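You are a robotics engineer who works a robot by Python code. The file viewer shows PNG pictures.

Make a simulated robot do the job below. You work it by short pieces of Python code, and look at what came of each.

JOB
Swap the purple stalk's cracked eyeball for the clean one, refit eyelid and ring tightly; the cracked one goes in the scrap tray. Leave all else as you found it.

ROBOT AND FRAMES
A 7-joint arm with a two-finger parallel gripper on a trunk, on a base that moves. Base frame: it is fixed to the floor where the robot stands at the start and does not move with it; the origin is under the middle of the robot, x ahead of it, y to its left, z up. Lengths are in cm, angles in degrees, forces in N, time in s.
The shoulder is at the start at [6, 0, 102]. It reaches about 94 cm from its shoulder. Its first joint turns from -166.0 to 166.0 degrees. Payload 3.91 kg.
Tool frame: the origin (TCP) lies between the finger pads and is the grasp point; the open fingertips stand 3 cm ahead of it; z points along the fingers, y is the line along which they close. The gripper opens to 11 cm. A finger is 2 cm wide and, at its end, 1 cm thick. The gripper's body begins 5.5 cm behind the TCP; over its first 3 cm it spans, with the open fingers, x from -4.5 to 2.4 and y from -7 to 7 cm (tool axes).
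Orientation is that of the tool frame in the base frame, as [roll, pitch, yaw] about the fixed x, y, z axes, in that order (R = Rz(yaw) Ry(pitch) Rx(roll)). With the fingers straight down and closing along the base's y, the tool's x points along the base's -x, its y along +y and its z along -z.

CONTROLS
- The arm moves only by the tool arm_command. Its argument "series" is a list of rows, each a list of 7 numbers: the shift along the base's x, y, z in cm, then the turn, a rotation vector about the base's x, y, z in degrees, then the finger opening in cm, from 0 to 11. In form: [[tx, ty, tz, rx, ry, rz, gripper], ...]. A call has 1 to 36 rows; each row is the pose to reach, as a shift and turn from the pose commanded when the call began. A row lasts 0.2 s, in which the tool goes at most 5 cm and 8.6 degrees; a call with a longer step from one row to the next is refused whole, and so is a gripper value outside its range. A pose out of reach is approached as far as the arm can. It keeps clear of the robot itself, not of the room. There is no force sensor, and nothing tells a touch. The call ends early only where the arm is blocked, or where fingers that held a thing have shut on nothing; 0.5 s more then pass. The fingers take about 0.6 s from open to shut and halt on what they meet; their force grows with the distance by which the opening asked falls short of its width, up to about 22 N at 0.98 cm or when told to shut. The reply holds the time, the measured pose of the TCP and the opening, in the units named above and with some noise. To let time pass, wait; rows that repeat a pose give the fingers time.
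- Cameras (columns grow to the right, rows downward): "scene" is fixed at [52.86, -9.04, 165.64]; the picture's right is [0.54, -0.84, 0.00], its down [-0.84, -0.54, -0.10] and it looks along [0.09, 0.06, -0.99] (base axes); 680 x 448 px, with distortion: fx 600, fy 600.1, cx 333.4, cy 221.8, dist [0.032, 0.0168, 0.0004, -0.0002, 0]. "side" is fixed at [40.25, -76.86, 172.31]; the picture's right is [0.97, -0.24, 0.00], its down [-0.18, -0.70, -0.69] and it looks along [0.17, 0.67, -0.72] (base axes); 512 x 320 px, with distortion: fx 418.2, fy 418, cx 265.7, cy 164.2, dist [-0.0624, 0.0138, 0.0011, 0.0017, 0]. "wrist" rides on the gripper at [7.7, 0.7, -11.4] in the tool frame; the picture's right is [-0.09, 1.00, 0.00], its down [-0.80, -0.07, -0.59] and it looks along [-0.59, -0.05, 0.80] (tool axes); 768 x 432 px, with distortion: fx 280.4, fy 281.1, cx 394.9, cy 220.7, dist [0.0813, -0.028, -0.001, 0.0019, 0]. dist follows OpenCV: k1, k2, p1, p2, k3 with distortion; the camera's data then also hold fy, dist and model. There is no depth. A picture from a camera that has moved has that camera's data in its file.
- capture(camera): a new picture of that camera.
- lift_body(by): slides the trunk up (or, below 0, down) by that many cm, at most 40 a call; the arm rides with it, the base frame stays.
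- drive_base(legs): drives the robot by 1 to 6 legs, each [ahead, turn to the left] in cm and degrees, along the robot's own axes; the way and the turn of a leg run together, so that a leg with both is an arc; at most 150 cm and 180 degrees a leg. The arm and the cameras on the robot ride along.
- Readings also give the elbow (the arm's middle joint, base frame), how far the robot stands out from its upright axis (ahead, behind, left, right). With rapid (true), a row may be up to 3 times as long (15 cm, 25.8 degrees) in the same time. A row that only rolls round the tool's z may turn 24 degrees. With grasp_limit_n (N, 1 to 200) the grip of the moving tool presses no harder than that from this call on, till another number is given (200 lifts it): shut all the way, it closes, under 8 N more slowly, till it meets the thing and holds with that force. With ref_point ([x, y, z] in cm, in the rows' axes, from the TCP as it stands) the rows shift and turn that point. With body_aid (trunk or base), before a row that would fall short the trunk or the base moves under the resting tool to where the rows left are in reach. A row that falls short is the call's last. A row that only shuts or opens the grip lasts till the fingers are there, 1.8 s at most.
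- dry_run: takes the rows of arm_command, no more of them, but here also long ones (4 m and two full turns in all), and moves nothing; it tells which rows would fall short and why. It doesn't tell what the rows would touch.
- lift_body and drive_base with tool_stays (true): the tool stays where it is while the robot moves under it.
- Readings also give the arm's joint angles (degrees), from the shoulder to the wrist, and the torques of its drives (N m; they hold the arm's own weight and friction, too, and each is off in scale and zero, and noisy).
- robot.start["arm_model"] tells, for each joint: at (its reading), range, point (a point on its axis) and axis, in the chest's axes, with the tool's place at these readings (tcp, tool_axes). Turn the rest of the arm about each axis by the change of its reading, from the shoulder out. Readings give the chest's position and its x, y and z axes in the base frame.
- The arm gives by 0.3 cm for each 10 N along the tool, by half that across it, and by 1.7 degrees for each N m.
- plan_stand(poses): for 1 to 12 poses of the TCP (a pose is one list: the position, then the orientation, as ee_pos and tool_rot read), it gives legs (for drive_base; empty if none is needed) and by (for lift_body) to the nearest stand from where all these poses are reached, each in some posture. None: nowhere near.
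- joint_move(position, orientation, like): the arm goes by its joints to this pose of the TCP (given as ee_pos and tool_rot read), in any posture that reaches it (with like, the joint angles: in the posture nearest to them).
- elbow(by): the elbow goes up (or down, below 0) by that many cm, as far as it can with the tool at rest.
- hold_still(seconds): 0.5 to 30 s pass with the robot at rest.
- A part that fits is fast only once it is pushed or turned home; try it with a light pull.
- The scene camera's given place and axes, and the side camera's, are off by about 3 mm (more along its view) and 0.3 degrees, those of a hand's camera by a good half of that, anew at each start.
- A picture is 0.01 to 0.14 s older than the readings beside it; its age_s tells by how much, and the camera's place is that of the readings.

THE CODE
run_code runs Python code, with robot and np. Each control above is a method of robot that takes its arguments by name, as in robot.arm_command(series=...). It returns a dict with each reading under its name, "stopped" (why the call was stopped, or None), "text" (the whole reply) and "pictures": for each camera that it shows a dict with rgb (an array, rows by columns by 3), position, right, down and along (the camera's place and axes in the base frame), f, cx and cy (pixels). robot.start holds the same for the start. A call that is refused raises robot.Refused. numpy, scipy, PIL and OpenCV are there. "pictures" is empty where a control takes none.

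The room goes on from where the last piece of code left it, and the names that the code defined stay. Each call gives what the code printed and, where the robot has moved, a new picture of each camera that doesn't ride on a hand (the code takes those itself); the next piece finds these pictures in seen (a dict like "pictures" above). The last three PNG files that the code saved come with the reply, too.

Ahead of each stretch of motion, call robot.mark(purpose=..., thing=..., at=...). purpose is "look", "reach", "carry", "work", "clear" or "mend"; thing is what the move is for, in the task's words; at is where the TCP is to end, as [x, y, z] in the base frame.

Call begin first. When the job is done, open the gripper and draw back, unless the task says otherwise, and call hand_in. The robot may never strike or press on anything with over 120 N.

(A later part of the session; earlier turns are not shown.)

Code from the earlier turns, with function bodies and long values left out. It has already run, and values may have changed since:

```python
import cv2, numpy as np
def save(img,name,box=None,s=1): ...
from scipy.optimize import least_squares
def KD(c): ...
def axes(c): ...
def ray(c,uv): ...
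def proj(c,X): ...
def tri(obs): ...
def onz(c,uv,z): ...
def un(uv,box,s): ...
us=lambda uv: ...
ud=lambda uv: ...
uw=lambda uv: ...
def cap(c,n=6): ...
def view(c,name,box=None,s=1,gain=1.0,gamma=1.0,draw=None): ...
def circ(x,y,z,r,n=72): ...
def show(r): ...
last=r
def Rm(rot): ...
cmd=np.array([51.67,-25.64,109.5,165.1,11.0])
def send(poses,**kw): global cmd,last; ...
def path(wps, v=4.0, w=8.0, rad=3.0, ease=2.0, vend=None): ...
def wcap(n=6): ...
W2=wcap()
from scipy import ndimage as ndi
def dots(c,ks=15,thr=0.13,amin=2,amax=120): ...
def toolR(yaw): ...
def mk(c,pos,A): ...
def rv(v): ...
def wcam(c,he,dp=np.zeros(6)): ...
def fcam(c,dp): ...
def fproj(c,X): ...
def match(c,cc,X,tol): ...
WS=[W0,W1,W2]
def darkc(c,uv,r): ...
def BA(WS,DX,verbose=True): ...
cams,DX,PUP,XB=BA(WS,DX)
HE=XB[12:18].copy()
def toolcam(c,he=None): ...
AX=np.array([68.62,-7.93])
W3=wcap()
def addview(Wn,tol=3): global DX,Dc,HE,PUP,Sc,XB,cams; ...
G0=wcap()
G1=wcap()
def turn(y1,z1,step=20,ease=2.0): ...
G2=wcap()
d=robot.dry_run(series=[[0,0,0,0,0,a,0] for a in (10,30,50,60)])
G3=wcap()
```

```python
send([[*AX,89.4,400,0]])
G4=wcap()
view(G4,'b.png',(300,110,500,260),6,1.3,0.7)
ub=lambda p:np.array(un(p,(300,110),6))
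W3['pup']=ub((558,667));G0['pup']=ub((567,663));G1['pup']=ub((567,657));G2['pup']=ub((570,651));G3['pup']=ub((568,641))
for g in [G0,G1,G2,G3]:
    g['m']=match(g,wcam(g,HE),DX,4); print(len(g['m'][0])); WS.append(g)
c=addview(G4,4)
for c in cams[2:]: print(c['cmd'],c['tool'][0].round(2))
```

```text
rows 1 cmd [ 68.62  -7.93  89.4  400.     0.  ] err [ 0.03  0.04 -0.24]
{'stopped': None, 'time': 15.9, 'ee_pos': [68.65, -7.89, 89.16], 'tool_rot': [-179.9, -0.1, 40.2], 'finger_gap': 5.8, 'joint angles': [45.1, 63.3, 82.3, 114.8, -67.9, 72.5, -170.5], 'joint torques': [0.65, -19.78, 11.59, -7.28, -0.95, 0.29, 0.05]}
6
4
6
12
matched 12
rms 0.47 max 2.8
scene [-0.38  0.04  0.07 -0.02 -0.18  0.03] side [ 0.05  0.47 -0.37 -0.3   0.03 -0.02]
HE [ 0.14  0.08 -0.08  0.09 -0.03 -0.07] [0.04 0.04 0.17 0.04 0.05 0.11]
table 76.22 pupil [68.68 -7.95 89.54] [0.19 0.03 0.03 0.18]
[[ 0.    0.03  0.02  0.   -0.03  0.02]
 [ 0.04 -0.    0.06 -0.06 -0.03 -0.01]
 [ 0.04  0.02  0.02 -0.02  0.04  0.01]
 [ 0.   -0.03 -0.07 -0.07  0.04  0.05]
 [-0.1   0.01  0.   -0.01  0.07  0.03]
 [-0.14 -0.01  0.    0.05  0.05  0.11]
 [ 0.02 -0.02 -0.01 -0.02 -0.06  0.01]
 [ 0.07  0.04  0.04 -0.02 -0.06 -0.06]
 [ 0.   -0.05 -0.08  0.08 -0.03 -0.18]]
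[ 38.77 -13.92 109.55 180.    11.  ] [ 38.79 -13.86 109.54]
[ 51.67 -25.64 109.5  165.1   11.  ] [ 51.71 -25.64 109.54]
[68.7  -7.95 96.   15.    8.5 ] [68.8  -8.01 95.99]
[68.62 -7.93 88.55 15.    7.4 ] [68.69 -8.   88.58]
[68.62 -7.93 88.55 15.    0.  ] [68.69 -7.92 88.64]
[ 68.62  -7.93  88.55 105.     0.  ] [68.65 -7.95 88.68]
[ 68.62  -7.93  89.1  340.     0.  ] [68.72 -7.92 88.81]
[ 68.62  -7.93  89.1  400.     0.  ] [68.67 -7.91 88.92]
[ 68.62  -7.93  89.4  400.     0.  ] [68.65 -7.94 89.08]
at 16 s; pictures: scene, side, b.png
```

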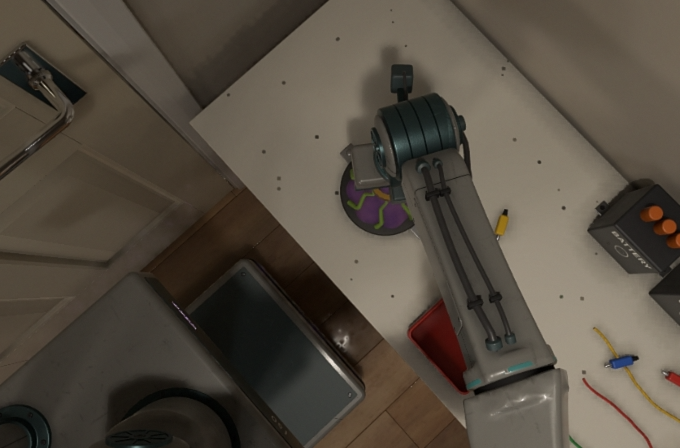

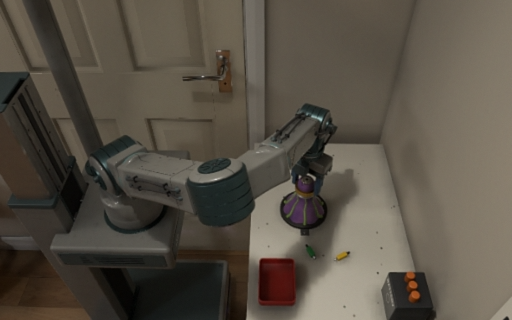

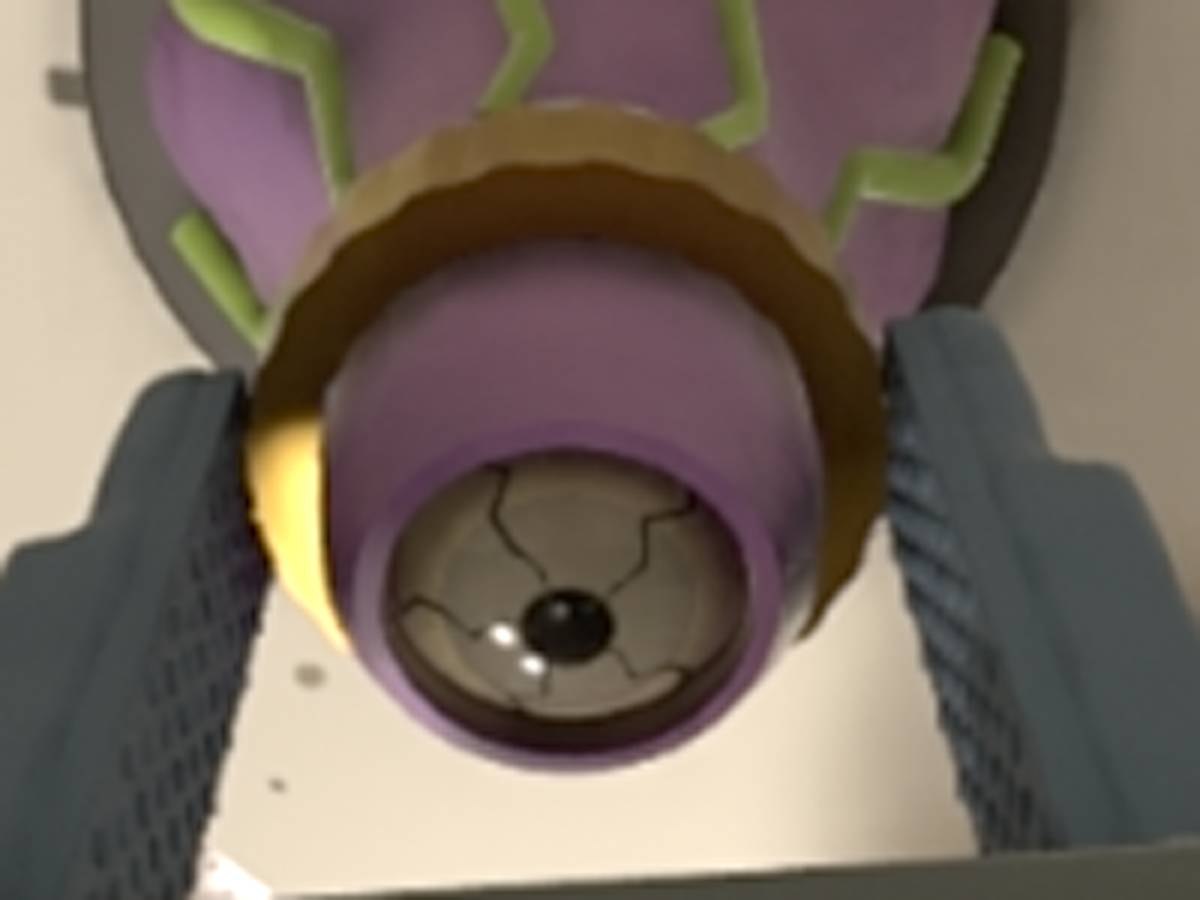

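```python
robot.mark(purpose='work',thing='ring (regrip and unscrew further)',at=[*AX,88.8])
send([[*AX,89.3,400,7.0]])
send(turn(20,88.7,step=23))
print(last['elbow'])
send([[*AX,88.7,20,0]])
G5=wcap()
send(turn(195,89.05))
G6=wcap()
view(G5,'a.png',(300,110,500,260),6,1.3,0.7)
view(G6,'b.png',(300,110,500,260),6,1.3,0.7)
```

```text
rows 1 cmd [ 68.62  -7.93  89.3  400.     7.  ] err [ 0.06 -0.19  0.12]
{'stopped': None, 'time': 16.6, 'ee_pos': [68.68, -8.12, 89.42], 'tool_rot': [-179.9, -0.1, 40.2], 'finger_gap': 7.03, 'joint angles': [45.1, 63.1, 82.6, 114.4, -67.5, 72.9, -170.9], 'joint torques': [-1.0, -16.05, 8.04, -3.48, -0.12, 0.11, 0.13]}
rows 19 cmd [68.62 -7.93 88.7  20.    7.  ] err [-0.01 -0.14  0.13]
{'stopped': None, 'time': 20.7, 'ee_pos': [68.61, -8.07, 88.83], 'tool_rot': [-179.9, -0.2, 19.9], 'finger_gap': 7.03, 'joint angles': [-5.9, 26.6, 4.4, 114.8, -2.8, 38.6, 157.2], 'joint torques': [-0.71, -15.43, -0.29, -6.04, -0.1, 0.07, 0.12]}
[43.96, -6.77, 134.44]
rows 1 cmd [68.62 -7.93 88.7  20.    0.  ] err [ 0.   -0.12  0.13]
{'stopped': None, 'time': 21.7, 'ee_pos': [68.62, -8.05, 88.83], 'tool_rot': [-179.7, 0.0, 19.8], 'finger_gap': 5.78, 'joint angles': [-6.0, 26.7, 4.4, 114.7, -2.7, 38.8, 157.2], 'joint torques': [0.72, -15.7, -0.45, -6.98, -0.32, -0.31, -0.04]}
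rows 11 cmd [ 68.62  -7.93  89.05 195.     0.  ] err [ 0.   -0.05 -0.14]
{'stopped': None, 'time': 24.3, 'ee_pos': [68.62, -7.98, 88.91], 'tool_rot': [179.9, 0.2, -164.8], 'finger_gap': 5.78, 'joint angles': [27.0, 34.7, 46.4, 114.8, -35.1, 45.2, 10.0], 'joint torques': [1.98, -17.33, 2.96, -7.19, -0.76, 0.33, 0.09]}
at 24 s; pictures: scene, side, a.png, b.png
```

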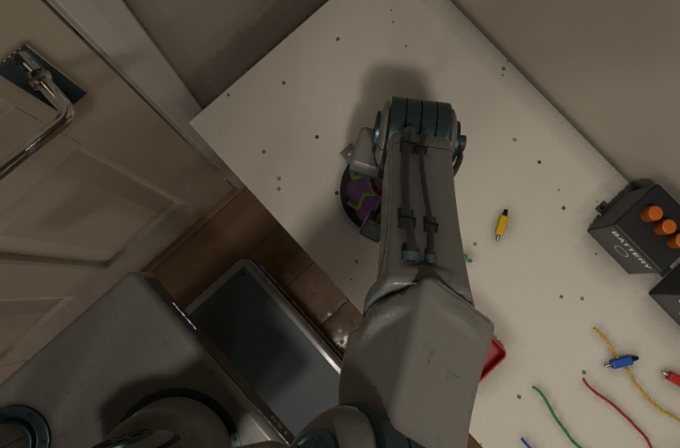

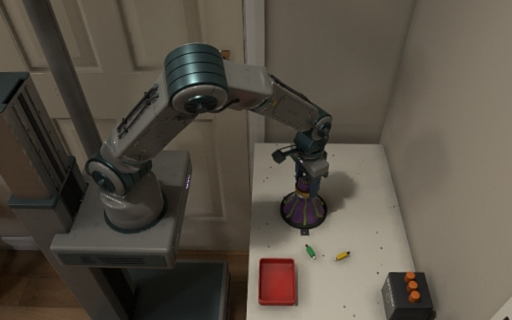

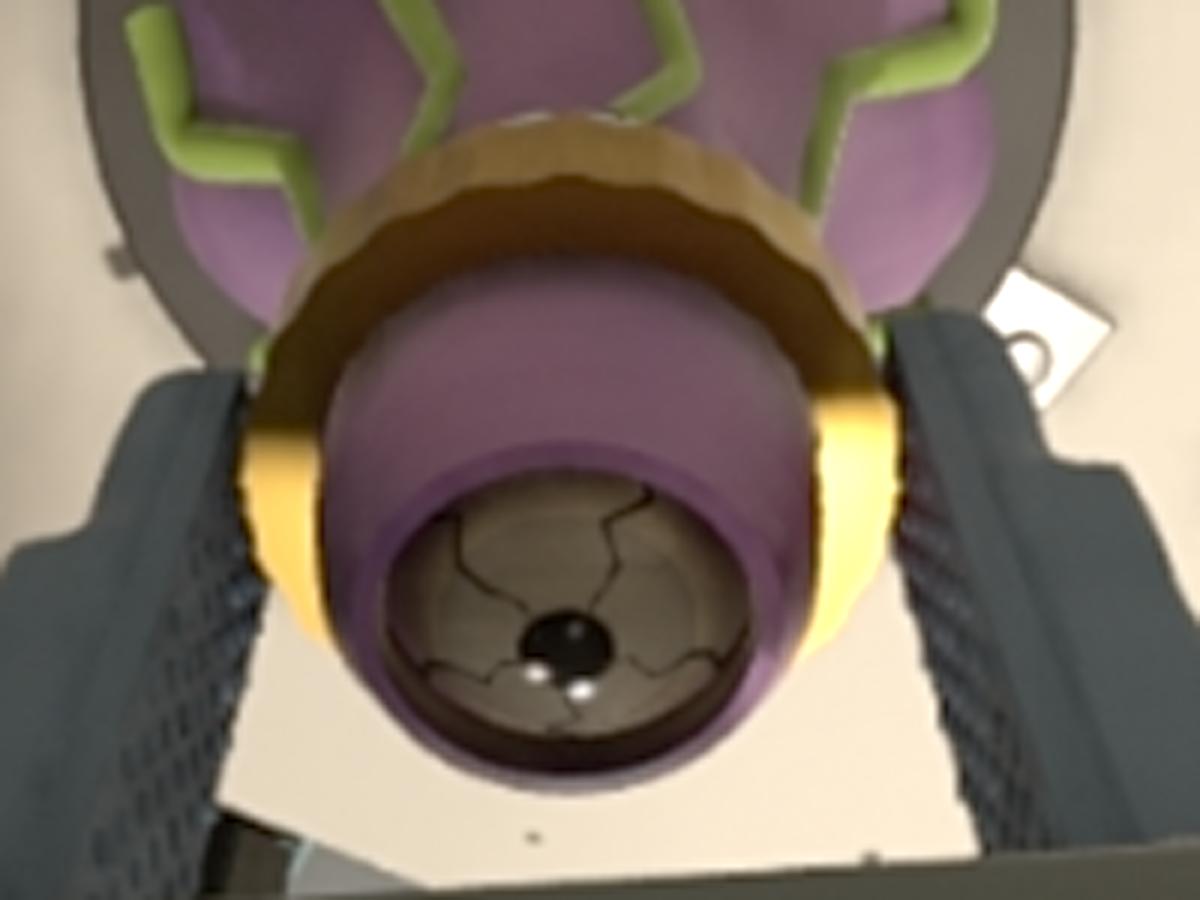

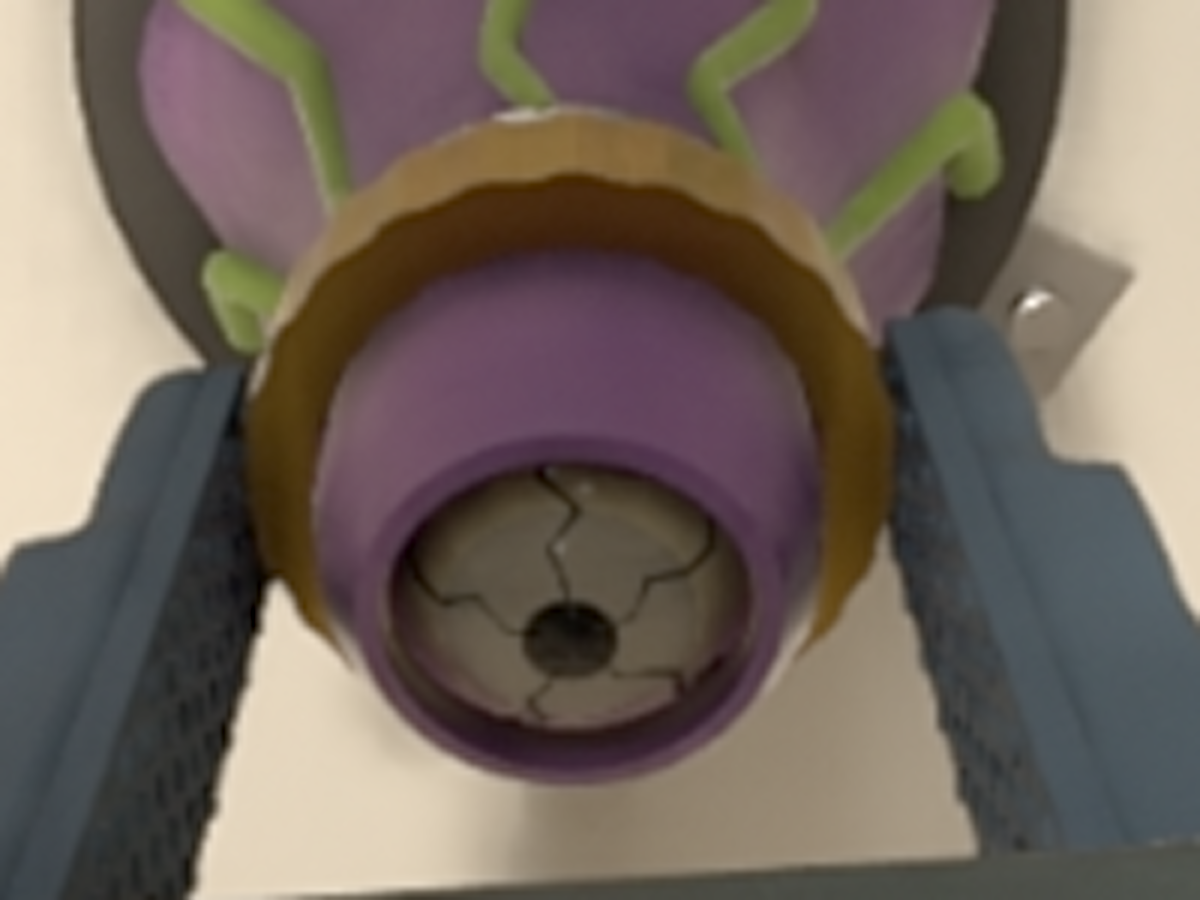

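```python
send(turn(395,89.15))
G7=wcap()
view(G7,'b.png',(300,110,500,260),6,1.3,0.7)
```

```text
rows 12 cmd [ 68.62  -7.93  89.15 395.     0.  ] err [ 0.05  0.   -0.16]
{'stopped': None, 'time': 27.0, 'ee_pos': [68.67, -7.93, 88.99], 'tool_rot': [179.8, 0.0, 35.2], 'finger_gap': 5.8, 'joint angles': [44.6, 62.2, 81.3, 114.7, -67.3, 71.6, -165.9], 'joint torques': [1.38, -17.62, 9.39, -6.04, -1.03, 0.31, 0.1]}
at 27 s; pictures: scene, side, b.png
```

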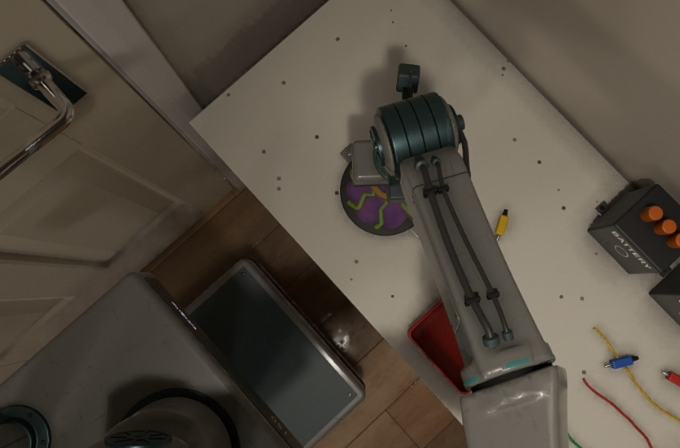

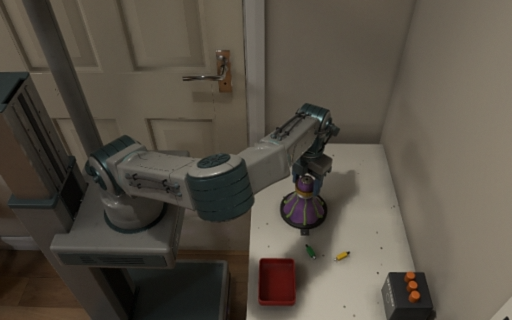

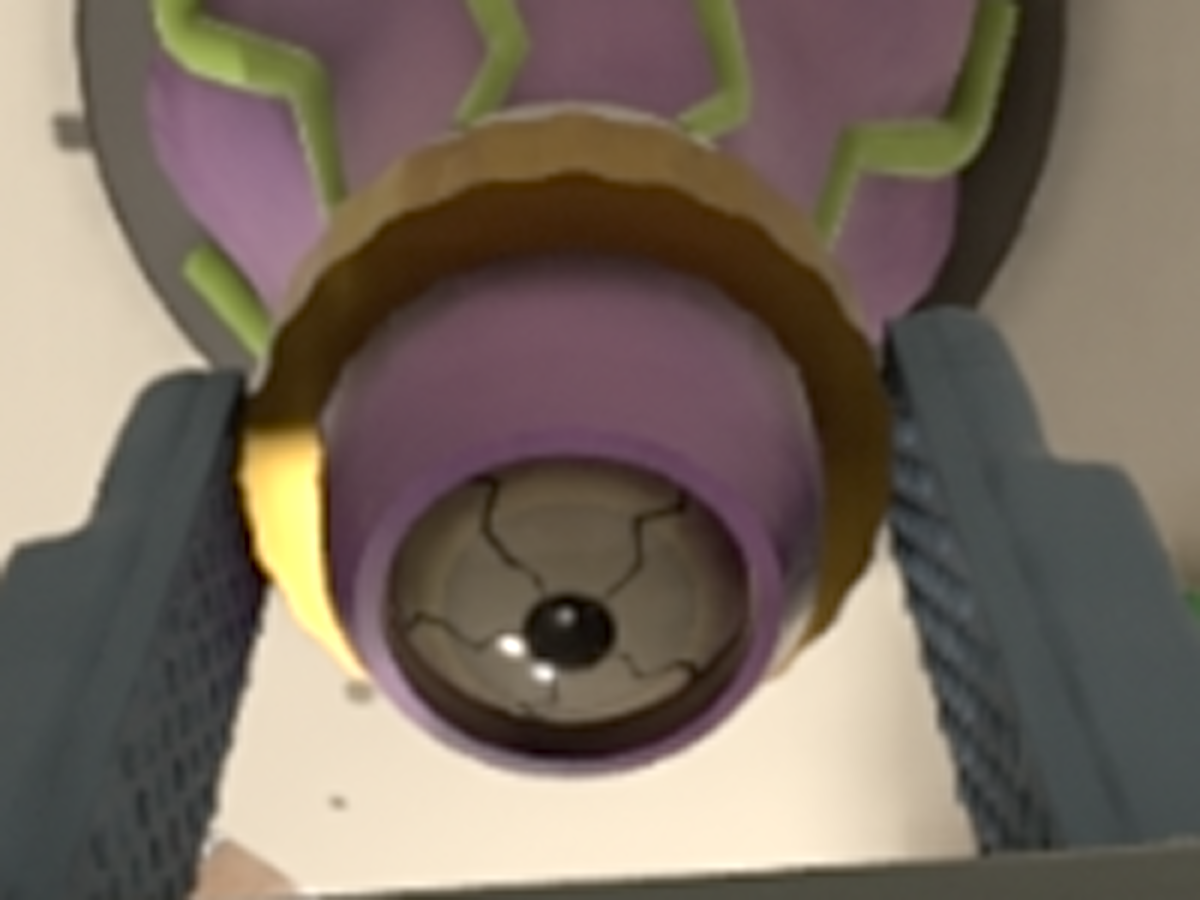

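```python
T=toolcam(W2)
def edge_fit(c,cam,ctr,z,r,angs,sign,chan=None,dr=0.25):
    # edge points near a circle (in cam's frame); returns pixel points
    img=c['rgbf'].mean(2) if chan is None else chan(c['rgbf'])
    out=[]
    for a in np.radians(angs):
        rr=np.linspace(r-dr,r+dr,61); X=np.c_[ctr[0]+rr*np.cos(a),ctr[1]+rr*np.sin(a),np.full(61,z)]
        uv=fproj(cam,X); v=ndi.map_coordinates(img,[uv[:,1],uv[:,0]],order=3)
        g=np.gradient(ndi.gaussian_filter1d(v,2,mode='nearest')); g=np.abs(g) if sign==0 else g*sign
        k=g.argmax()
        if 2<k<58: out.append(uv[k])
    return np.array(out)
def onzs(cam,uvs,z):
    K,D=KD(cam); p=cv2.undistortPointsIter(np.array(uvs,float)[:,None],K,D,None,None,(3,100,1e-9))[:,0]
    d=np.c_[p,np.ones(len(p))]@axes(cam); o=cam['position']; return o+d*((z-o[2])/d[:,2])[:,None]
def fitz(cam,uvs,r,z0,ctr=(0,0)):
    s=least_squares(lambda z:np.linalg.norm(onzs(cam,uvs,z[0])[:,:2]-ctr,axis=1)-r,[z0],loss='soft_l1',f_scale=.05); return s.x[0]
def ringrise(g,zl=None,zr=1.6):
    zl=g['ee'][0][2]-89.35 if zl is None else zl
    e=edge_fit(g,T,(0,0),zl,1.5,np.arange(-50,51,3),1,chan=lambda a:a[...,2]+a[...,0]-a[...,1])
    z_l=fitz(T,e,1.5,zl)
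    e=edge_fit(g,T,(0,0),zr,2.9,np.arange(-30,30,1),1,chan=lambda a:np.log(a[...,1]+3))
    z_r=fitz(T,e,2.9,zr)
    return round(z_l,3),round(z_r,3),round(z_r-z_l,3)
for nm,g,a in [('G0',G0,0),('G1',G1,90),('G2',G2,325),('G3',G3,385),('G4',G4,385),('G5',G5,385),('G6',G6,560),('G7',G7,760)]:
    print(nm,a,g['cmd'][2],g['ee'][0][2],ringrise(g))
```

```text
G0 0 88.55 88.64 (np.float64(-0.699), np.float64(1.634), np.float64(2.333))
G1 90 88.55 88.68 (np.float64(-0.607), np.float64(1.664), np.float64(2.27))
G2 325 89.1 88.82 (np.float64(-0.542), np.float64(1.655), np.float64(2.197))
G3 385 89.1 88.88 (np.float64(-0.418), np.float64(1.731), np.float64(2.149))
G4 385 89.4 89.16 (np.float64(-0.174), np.float64(2.01), np.float64(2.183))
G5 385 88.7 88.83 (np.float64(-0.479), np.float64(1.682), np.float64(2.161))
G6 560 89.05 88.91 (np.float64(-0.379), np.float64(1.71), np.float64(2.089))
G7 760 89.15 88.99 (np.float64(-0.274), np.float64(1.743), np.float64(2.017))
at 27 s; pictures: none, as the robot has not moved
```

```python
robot.mark(purpose='work',thing='ring (regrip and unscrew further)',at=[*AX,89.1])
AX=np.array([68.65,-7.87])
send([[*AX,88.95,395,7.0]])
send(turn(20,88.75,step=23))
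send([[*AX,88.75,20,0]])
G8=wcap()
send(turn(195,89.1))
G9=wcap()
print(ringrise(G8),ringrise(G9))
view(G9,'b.png',(300,110,500,260),6,1.3,0.7)
```

```text
rows 1 cmd [ 68.65  -7.87  88.95 395.     7.  ] err [-0.02 -0.29 -0.04]
{'stopped': None, 'time': 27.7, 'ee_pos': [68.63, -8.16, 88.91], 'tool_rot': [179.9, 0.0, 34.7], 'finger_gap': 7.03, 'joint angles': [44.6, 62.2, 81.2, 114.6, -67.3, 71.5, -165.6], 'joint torques': [-0.7, -16.5, 7.92, -2.95, -0.19, 0.04, 0.11]}
rows 19 cmd [68.65 -7.87 88.75 20.    7.  ] err [ 0.12 -0.07  0.04]
{'stopped': None, 'time': 32.0, 'ee_pos': [68.77, -7.94, 88.79], 'tool_rot': [-179.9, 0.0, 20.0], 'finger_gap': 7.03, 'joint angles': [-6.1, 26.8, 4.5, 114.6, -3.1, 38.7, 157.5], 'joint torques': [-0.43, -16.31, 0.41, -5.83, -0.24, -0.09, 0.15]}
rows 1 cmd [68.65 -7.87 88.75 20.    0.  ] err [ 0.08 -0.06  0.03]
{'stopped': None, 'time': 32.9, 'ee_pos': [68.73, -7.93, 88.78], 'tool_rot': [-179.9, 0.0, 19.9], 'finger_gap': 5.79, 'joint angles': [-6.1, 26.8, 4.4, 114.7, -3.1, 38.6, 157.6], 'joint torques': [-0.54, -15.93, 0.52, -5.6, -0.18, -0.09, 0.1]}
rows 11 cmd [ 68.65  -7.87  89.1  195.     0.  ] err [ 0.1  -0.16  0.11]
{'stopped': None, 'time': 35.7, 'ee_pos': [68.75, -8.03, 89.21], 'tool_rot': [180.0, 0.1, -165.2], 'finger_gap': 5.79, 'joint angles': [28.0, 35.2, 48.0, 114.5, -36.3, 46.4, 11.3], 'joint torques': [0.08, -15.88, 4.42, -5.42, -0.06, 0.1, 0.05]}
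(np.float64(-0.617), np.float64(1.339), np.float64(1.957)) (np.float64(-0.195), np.float64(1.341), np.float64(1.536))
at 36 s; pictures: scene, side, b.png
```

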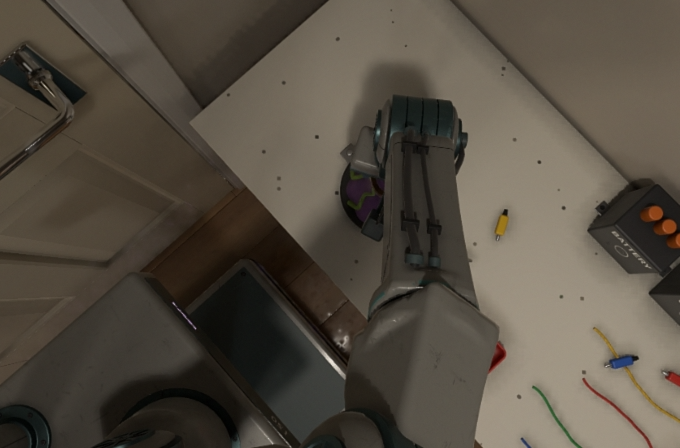

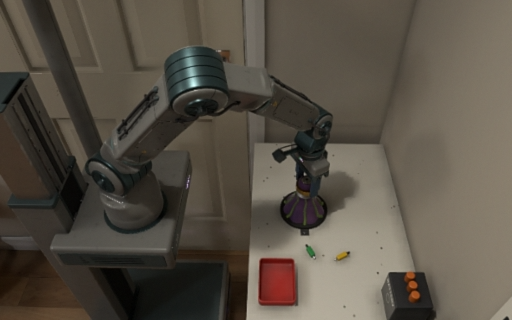

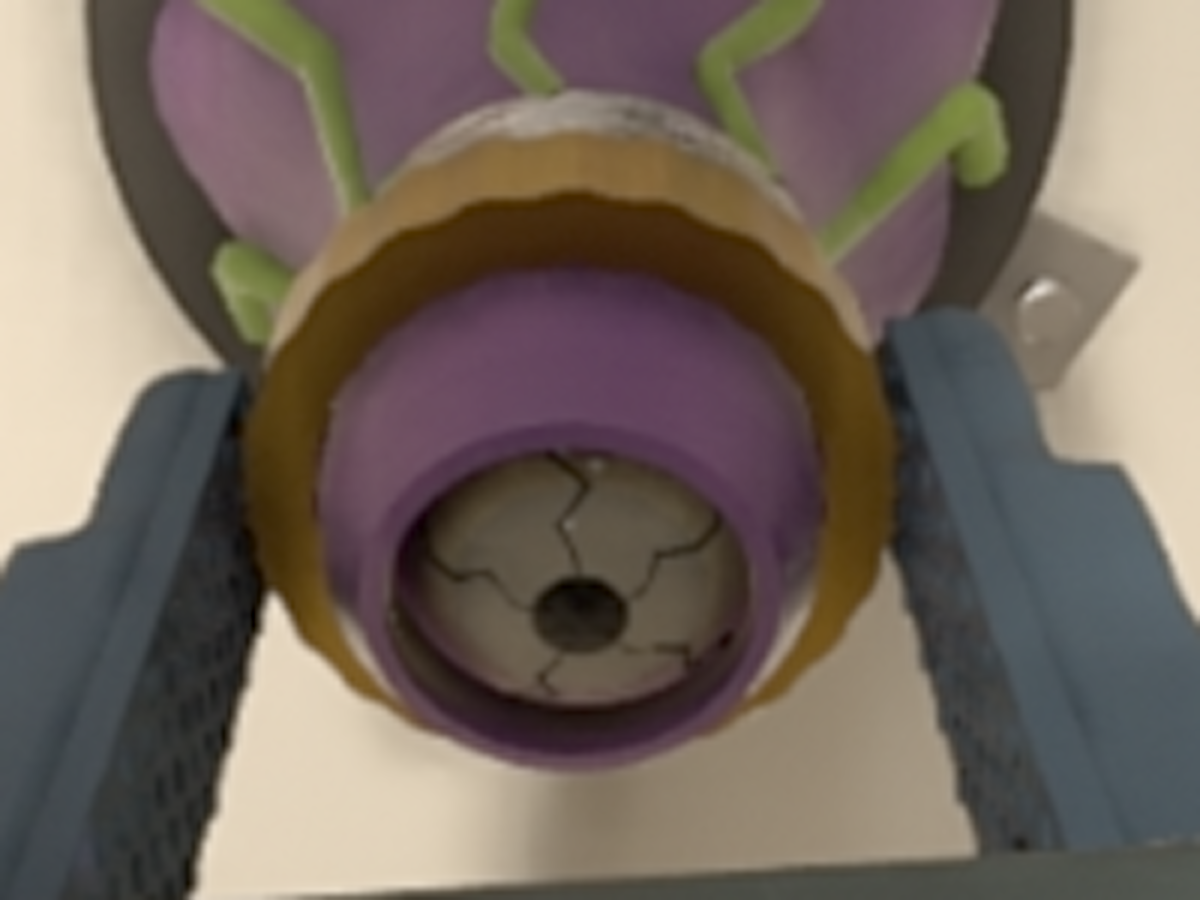

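```python
e=edge_fit(G9,T,(0,0),2.65,2.9,np.arange(-30,30,1),-1,chan=lambda a:a[...,0]-a[...,2]); print('ring bottom in tool',fitz(T,e,2.9,2.6))
RING=np.array([75.5,7.5]); LID=np.array([66.0,7.5])
robot.mark(purpose='carry',thing='ring',at=[*RING,78.9])
send(path([[AX[0],AX[1],93.5,195,0]],v=1.6))
H0=wcap()
view(H0,'b.png',(300,90,500,260),6,1.3,0.7)
```

```text
ring bottom in tool 2.740026912831153
rows 5 cmd [ 68.65  -7.87  93.5  195.     0.  ] err [ 0.05 -0.07 -0.06]
{'stopped': None, 'time': 37.0, 'ee_pos': [68.7, -7.94, 93.44], 'tool_rot': [180.0, 0.1, -165.1], 'finger_gap': 5.79, 'joint angles': [30.9, 31.0, 51.7, 112.6, -31.1, 51.4, 7.3], 'joint torques': [-0.38, -13.7, 4.1, -6.52, -0.11, 0.14, 0.07]}
at 37 s; pictures: scene, side, b.png
```

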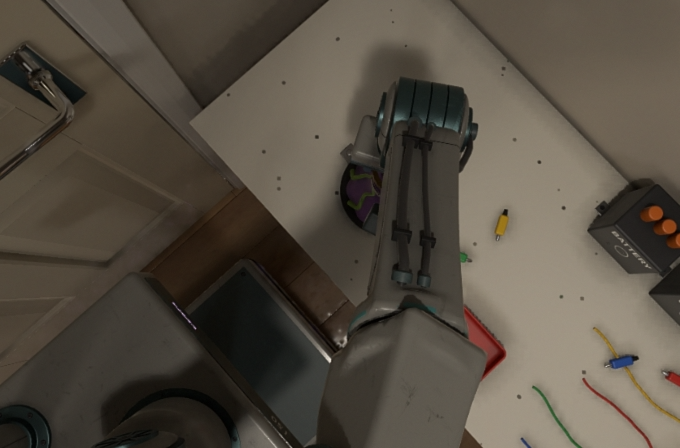

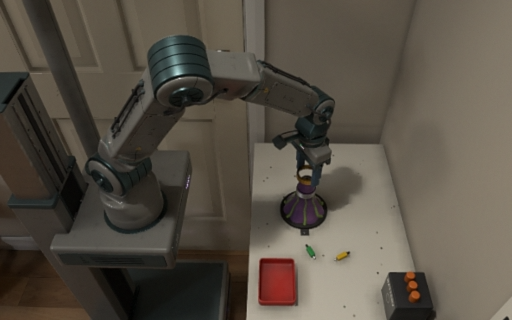

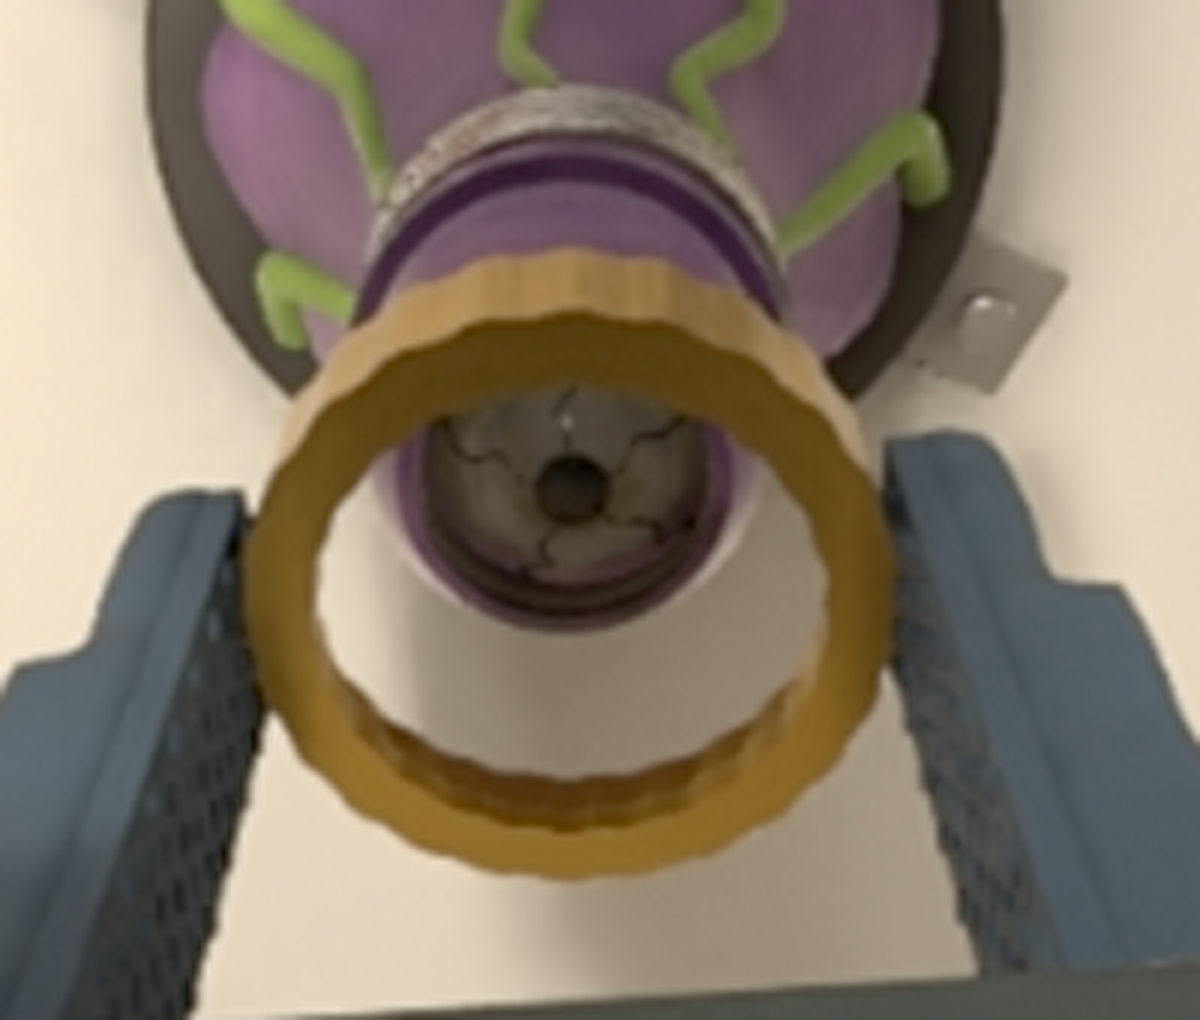

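```python
send(path([[*RING,93.5,185,0],[*RING,78.95,185,0]],v=4,rad=6,vend=4))
H1=wcap()
c=addview(H1,5)
print(c['tool'][0])
view(H1,'a.png',None,2,1.1)
view(H1,'b.png',(300,90,500,260),6,1.3,0.7)
```

```text
rows 11 cmd [ 75.5    7.5   78.95 185.     0.  ] err [ 0.12 -0.12  0.28]
{'stopped': None, 'time': 39.5, 'ee_pos': [75.62, 7.38, 79.23], 'tool_rot': [179.9, 0.0, -175.0], 'finger_gap': 5.79, 'joint angles': [-1.2, 52.1, 36.5, 99.0, -42.8, 43.7, 39.5], 'joint torques': [-0.27, -19.12, 4.27, -4.57, -0.15, 0.08, 0.09]}
matched 2
rms 0.48 max 2.3
scene [-0.4   0.02  0.11 -0.   -0.19  0.05] side [ 0.04  0.43 -0.35 -0.29  0.02 -0.  ]
HE [ 0.16  0.06 -0.06  0.09 -0.03 -0.1 ] [0.03 0.03 0.17 0.04 0.04 0.09]
table 76.19 pupil [68.68 -7.93 89.52] [0.18 0.02 0.02 0.17]
[[ 0.01  0.04  0.03  0.01 -0.04  0.02]
 [ 0.06  0.01  0.07 -0.05 -0.04 -0.01]
 [ 0.03  0.02  0.03 -0.01  0.04  0.  ]
 [ 0.   -0.03 -0.07 -0.06  0.04  0.04]
 [-0.1   0.01  0.01 -0.    0.07  0.02]
 [-0.11  0.    0.01  0.05  0.05  0.1 ]
 [ 0.   -0.01  0.   -0.   -0.06  0.  ]
 [ 0.08  0.04  0.05 -0.01 -0.05 -0.07]
 [ 0.01 -0.05 -0.07  0.09 -0.03 -0.19]
 [-0.02 -0.04 -0.09  0.02  0.02  0.07]]
[75.60277855  7.34353421 79.1387941 ]
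at 39 s; pictures: scene, side, a.png, b.png
```

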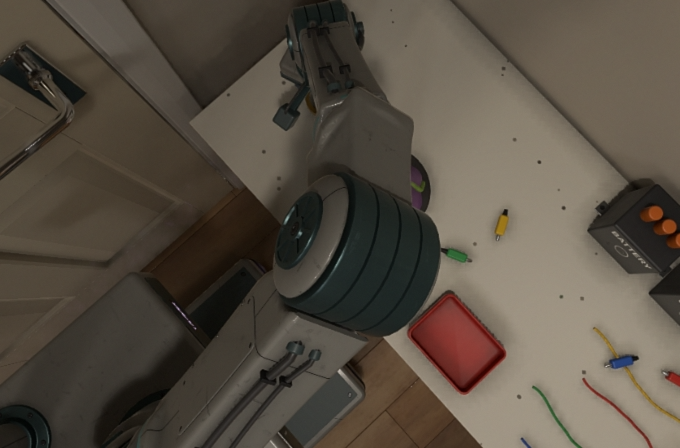

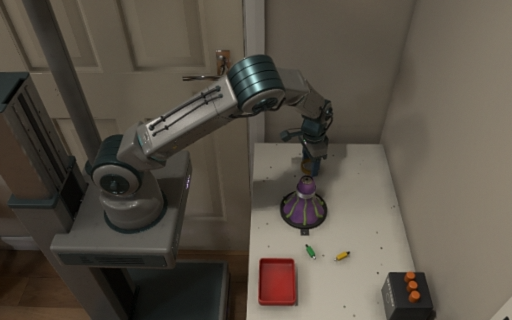

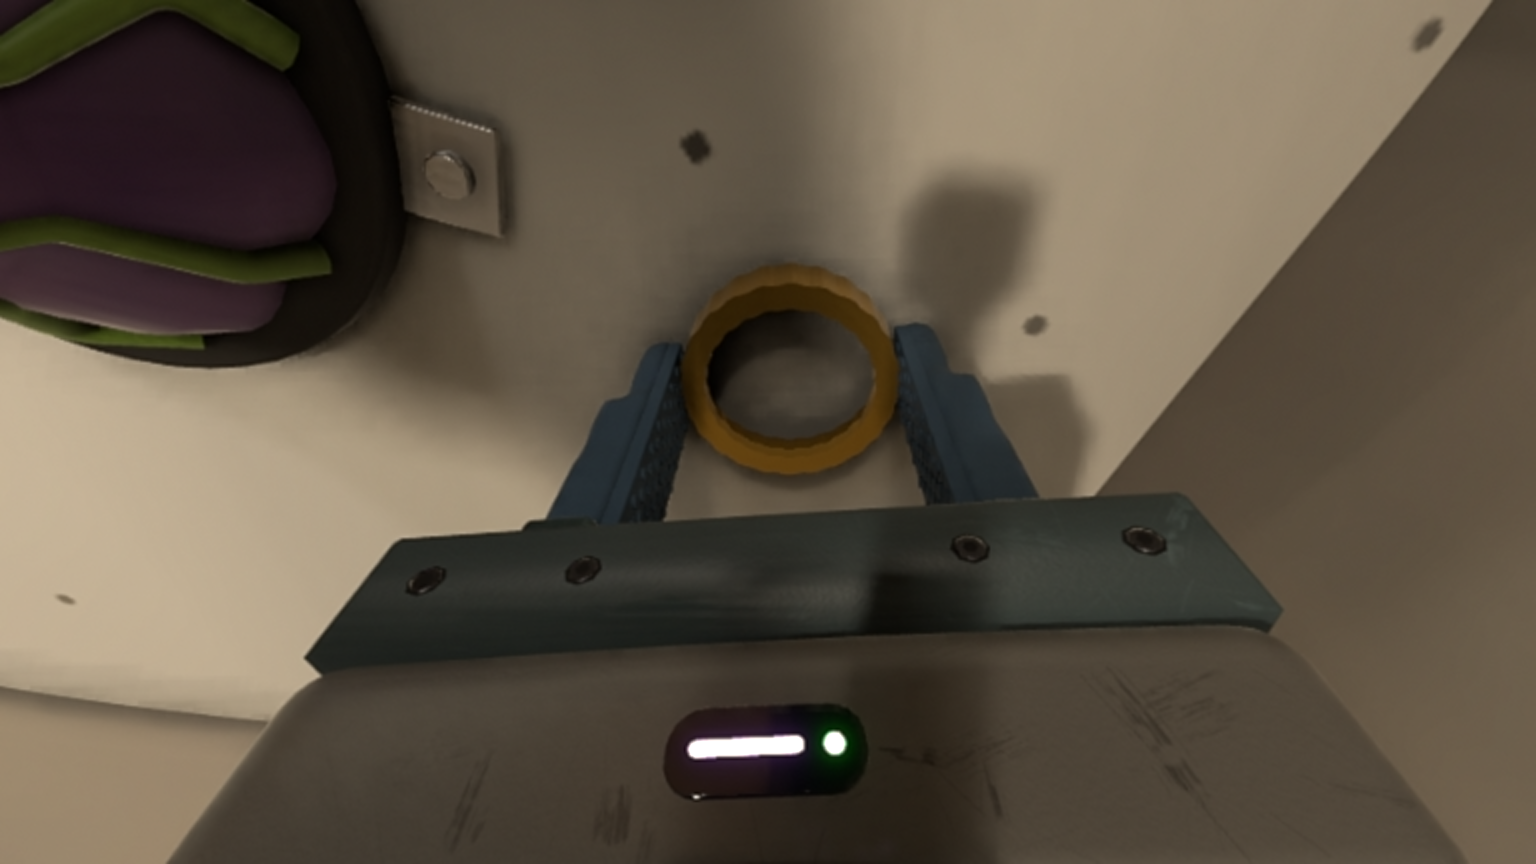

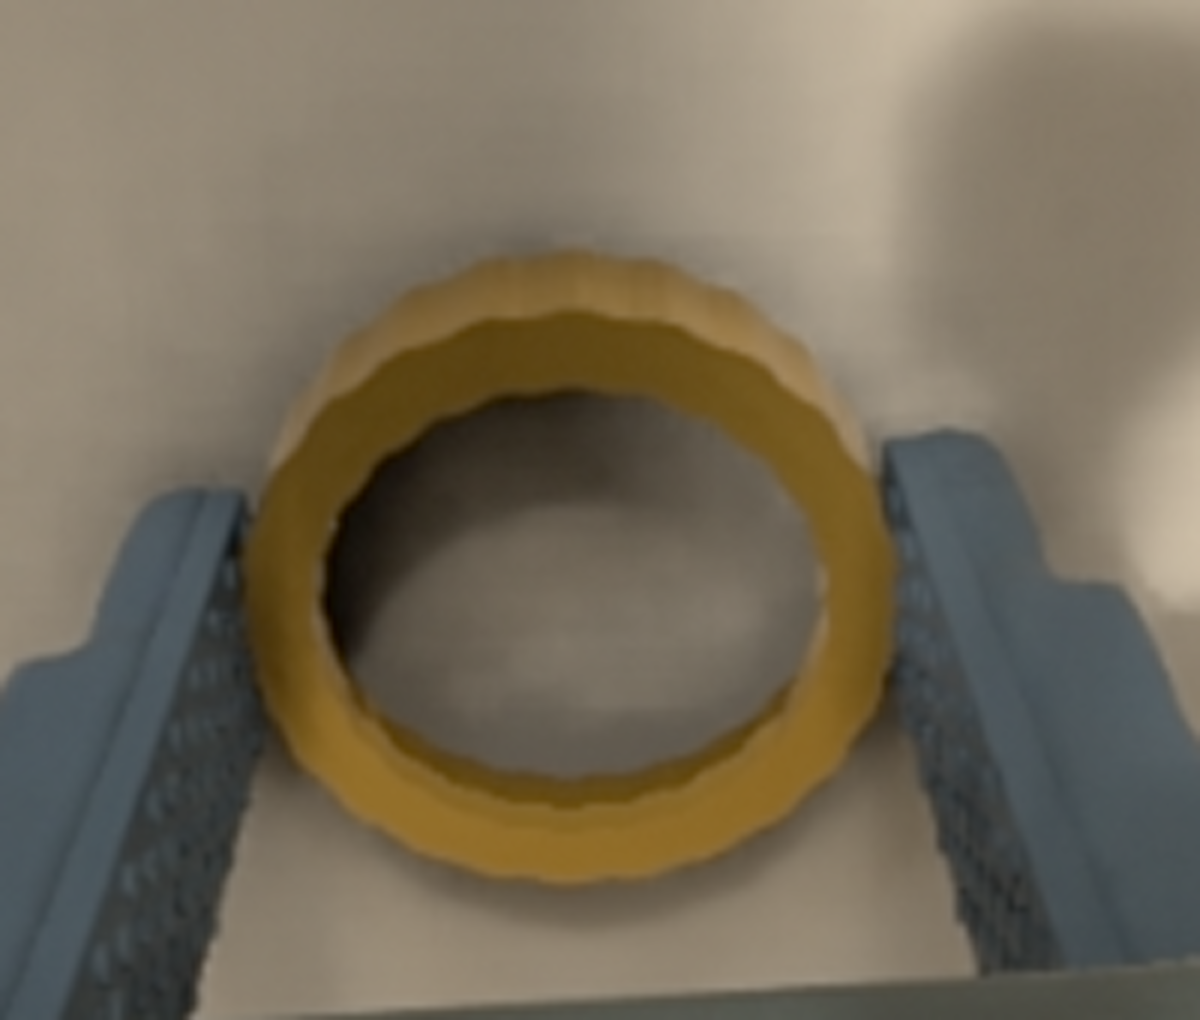

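```python
robot.mark(purpose='clear',thing='ring',at=[*RING,82])
send([[*RING,79.1,185,7.0]])
robot.mark(purpose='reach',thing='eyelid',at=[*AX,89.8])
send(path([[*RING,95.5,185,7.0],[*AX,95.5,185,6.2],[*AX,93.5,185,6.2]],v=4.5,rad=[5,2]))
H2=wcap(); D3=cap('side')
H2['pup']=darkc(H2,fproj(wcam(H2,HE),PUP)[0],9)
c=addview(H2,5)
ax=PUP[:2]
dr=[(circ(*ax,86.5,2.5),(0,255,255)),(circ(*ax,86.5,2.15),(255,0,0)),(circ(*ax,89.3,1.5),(0,255,0)),(PUP,(255,0,0))]
view(c,'a.png',None,2,1.1)
view(c,'b.png',(340,90,450,205),9,1.3,0.7,dr)
view(fcam(D3,XB[6:12]),'c.png',(285,150,327,210),16,1.4,0.8)
```

```text
rows 1 cmd [ 75.5   7.5  79.1 185.    7. ] err [ 0.18 -0.24  0.03]
{'stopped': None, 'time': 40.1, 'ee_pos': [75.68, 7.26, 79.13], 'tool_rot': [179.9, 0.0, -175.0], 'finger_gap': 6.99, 'joint angles': [-1.2, 52.1, 36.6, 99.0, -42.6, 43.8, 39.4], 'joint torques': [-0.49, -20.39, 4.58, -4.6, -0.14, -0.02, 0.07]}
rows 10 cmd [ 68.65  -7.87  93.5  185.     6.2 ] err [ 0.   -0.01 -0.03]
{'stopped': None, 'time': 42.6, 'ee_pos': [68.65, -7.88, 93.47], 'tool_rot': [-179.8, 0.0, -175.0], 'finger_gap': 6.3, 'joint angles': [28.5, 29.5, 48.3, 112.7, -28.7, 50.4, 15.1], 'joint torques': [-1.05, -13.46, 3.26, -6.09, -0.23, -0.01, 0.11]}
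matched 12
rms 0.51 max 2.5
scene [-0.44  0.04  0.09 -0.01 -0.22  0.06] side [ 0.05  0.44 -0.35 -0.3   0.02  0.01]
HE [ 0.15  0.05 -0.07  0.08 -0.01 -0.12] [0.03 0.03 0.17 0.03 0.04 0.08]
table 76.19 pupil [68.66 -7.92 89.51] [0.18 0.02 0.02 0.17]
[[ 0.    0.04  0.03  0.01 -0.04  0.01]
 [ 0.05  0.02  0.06 -0.06 -0.06 -0.02]
 [ 0.03  0.02  0.02 -0.    0.05 -0.  ]
 [ 0.   -0.03 -0.07 -0.06  0.05  0.03]
 [-0.1   0.01 -0.    0.    0.07  0.01]
 [-0.13  0.02 -0.    0.01  0.02  0.1 ]
 [-0.   -0.02 -0.    0.01 -0.07 -0.02]
 [ 0.08  0.04  0.04 -0.01 -0.06 -0.08]
 [ 0.01 -0.05 -0.08  0.09 -0.02 -0.2 ]
 [-0.03 -0.03 -0.09  0.02  0.02  0.06]
 [ 0.04 -0.03  0.09  0.03  0.07  0.08]]
at 43 s; pictures: scene, side, a.png, b.png, c.png
```

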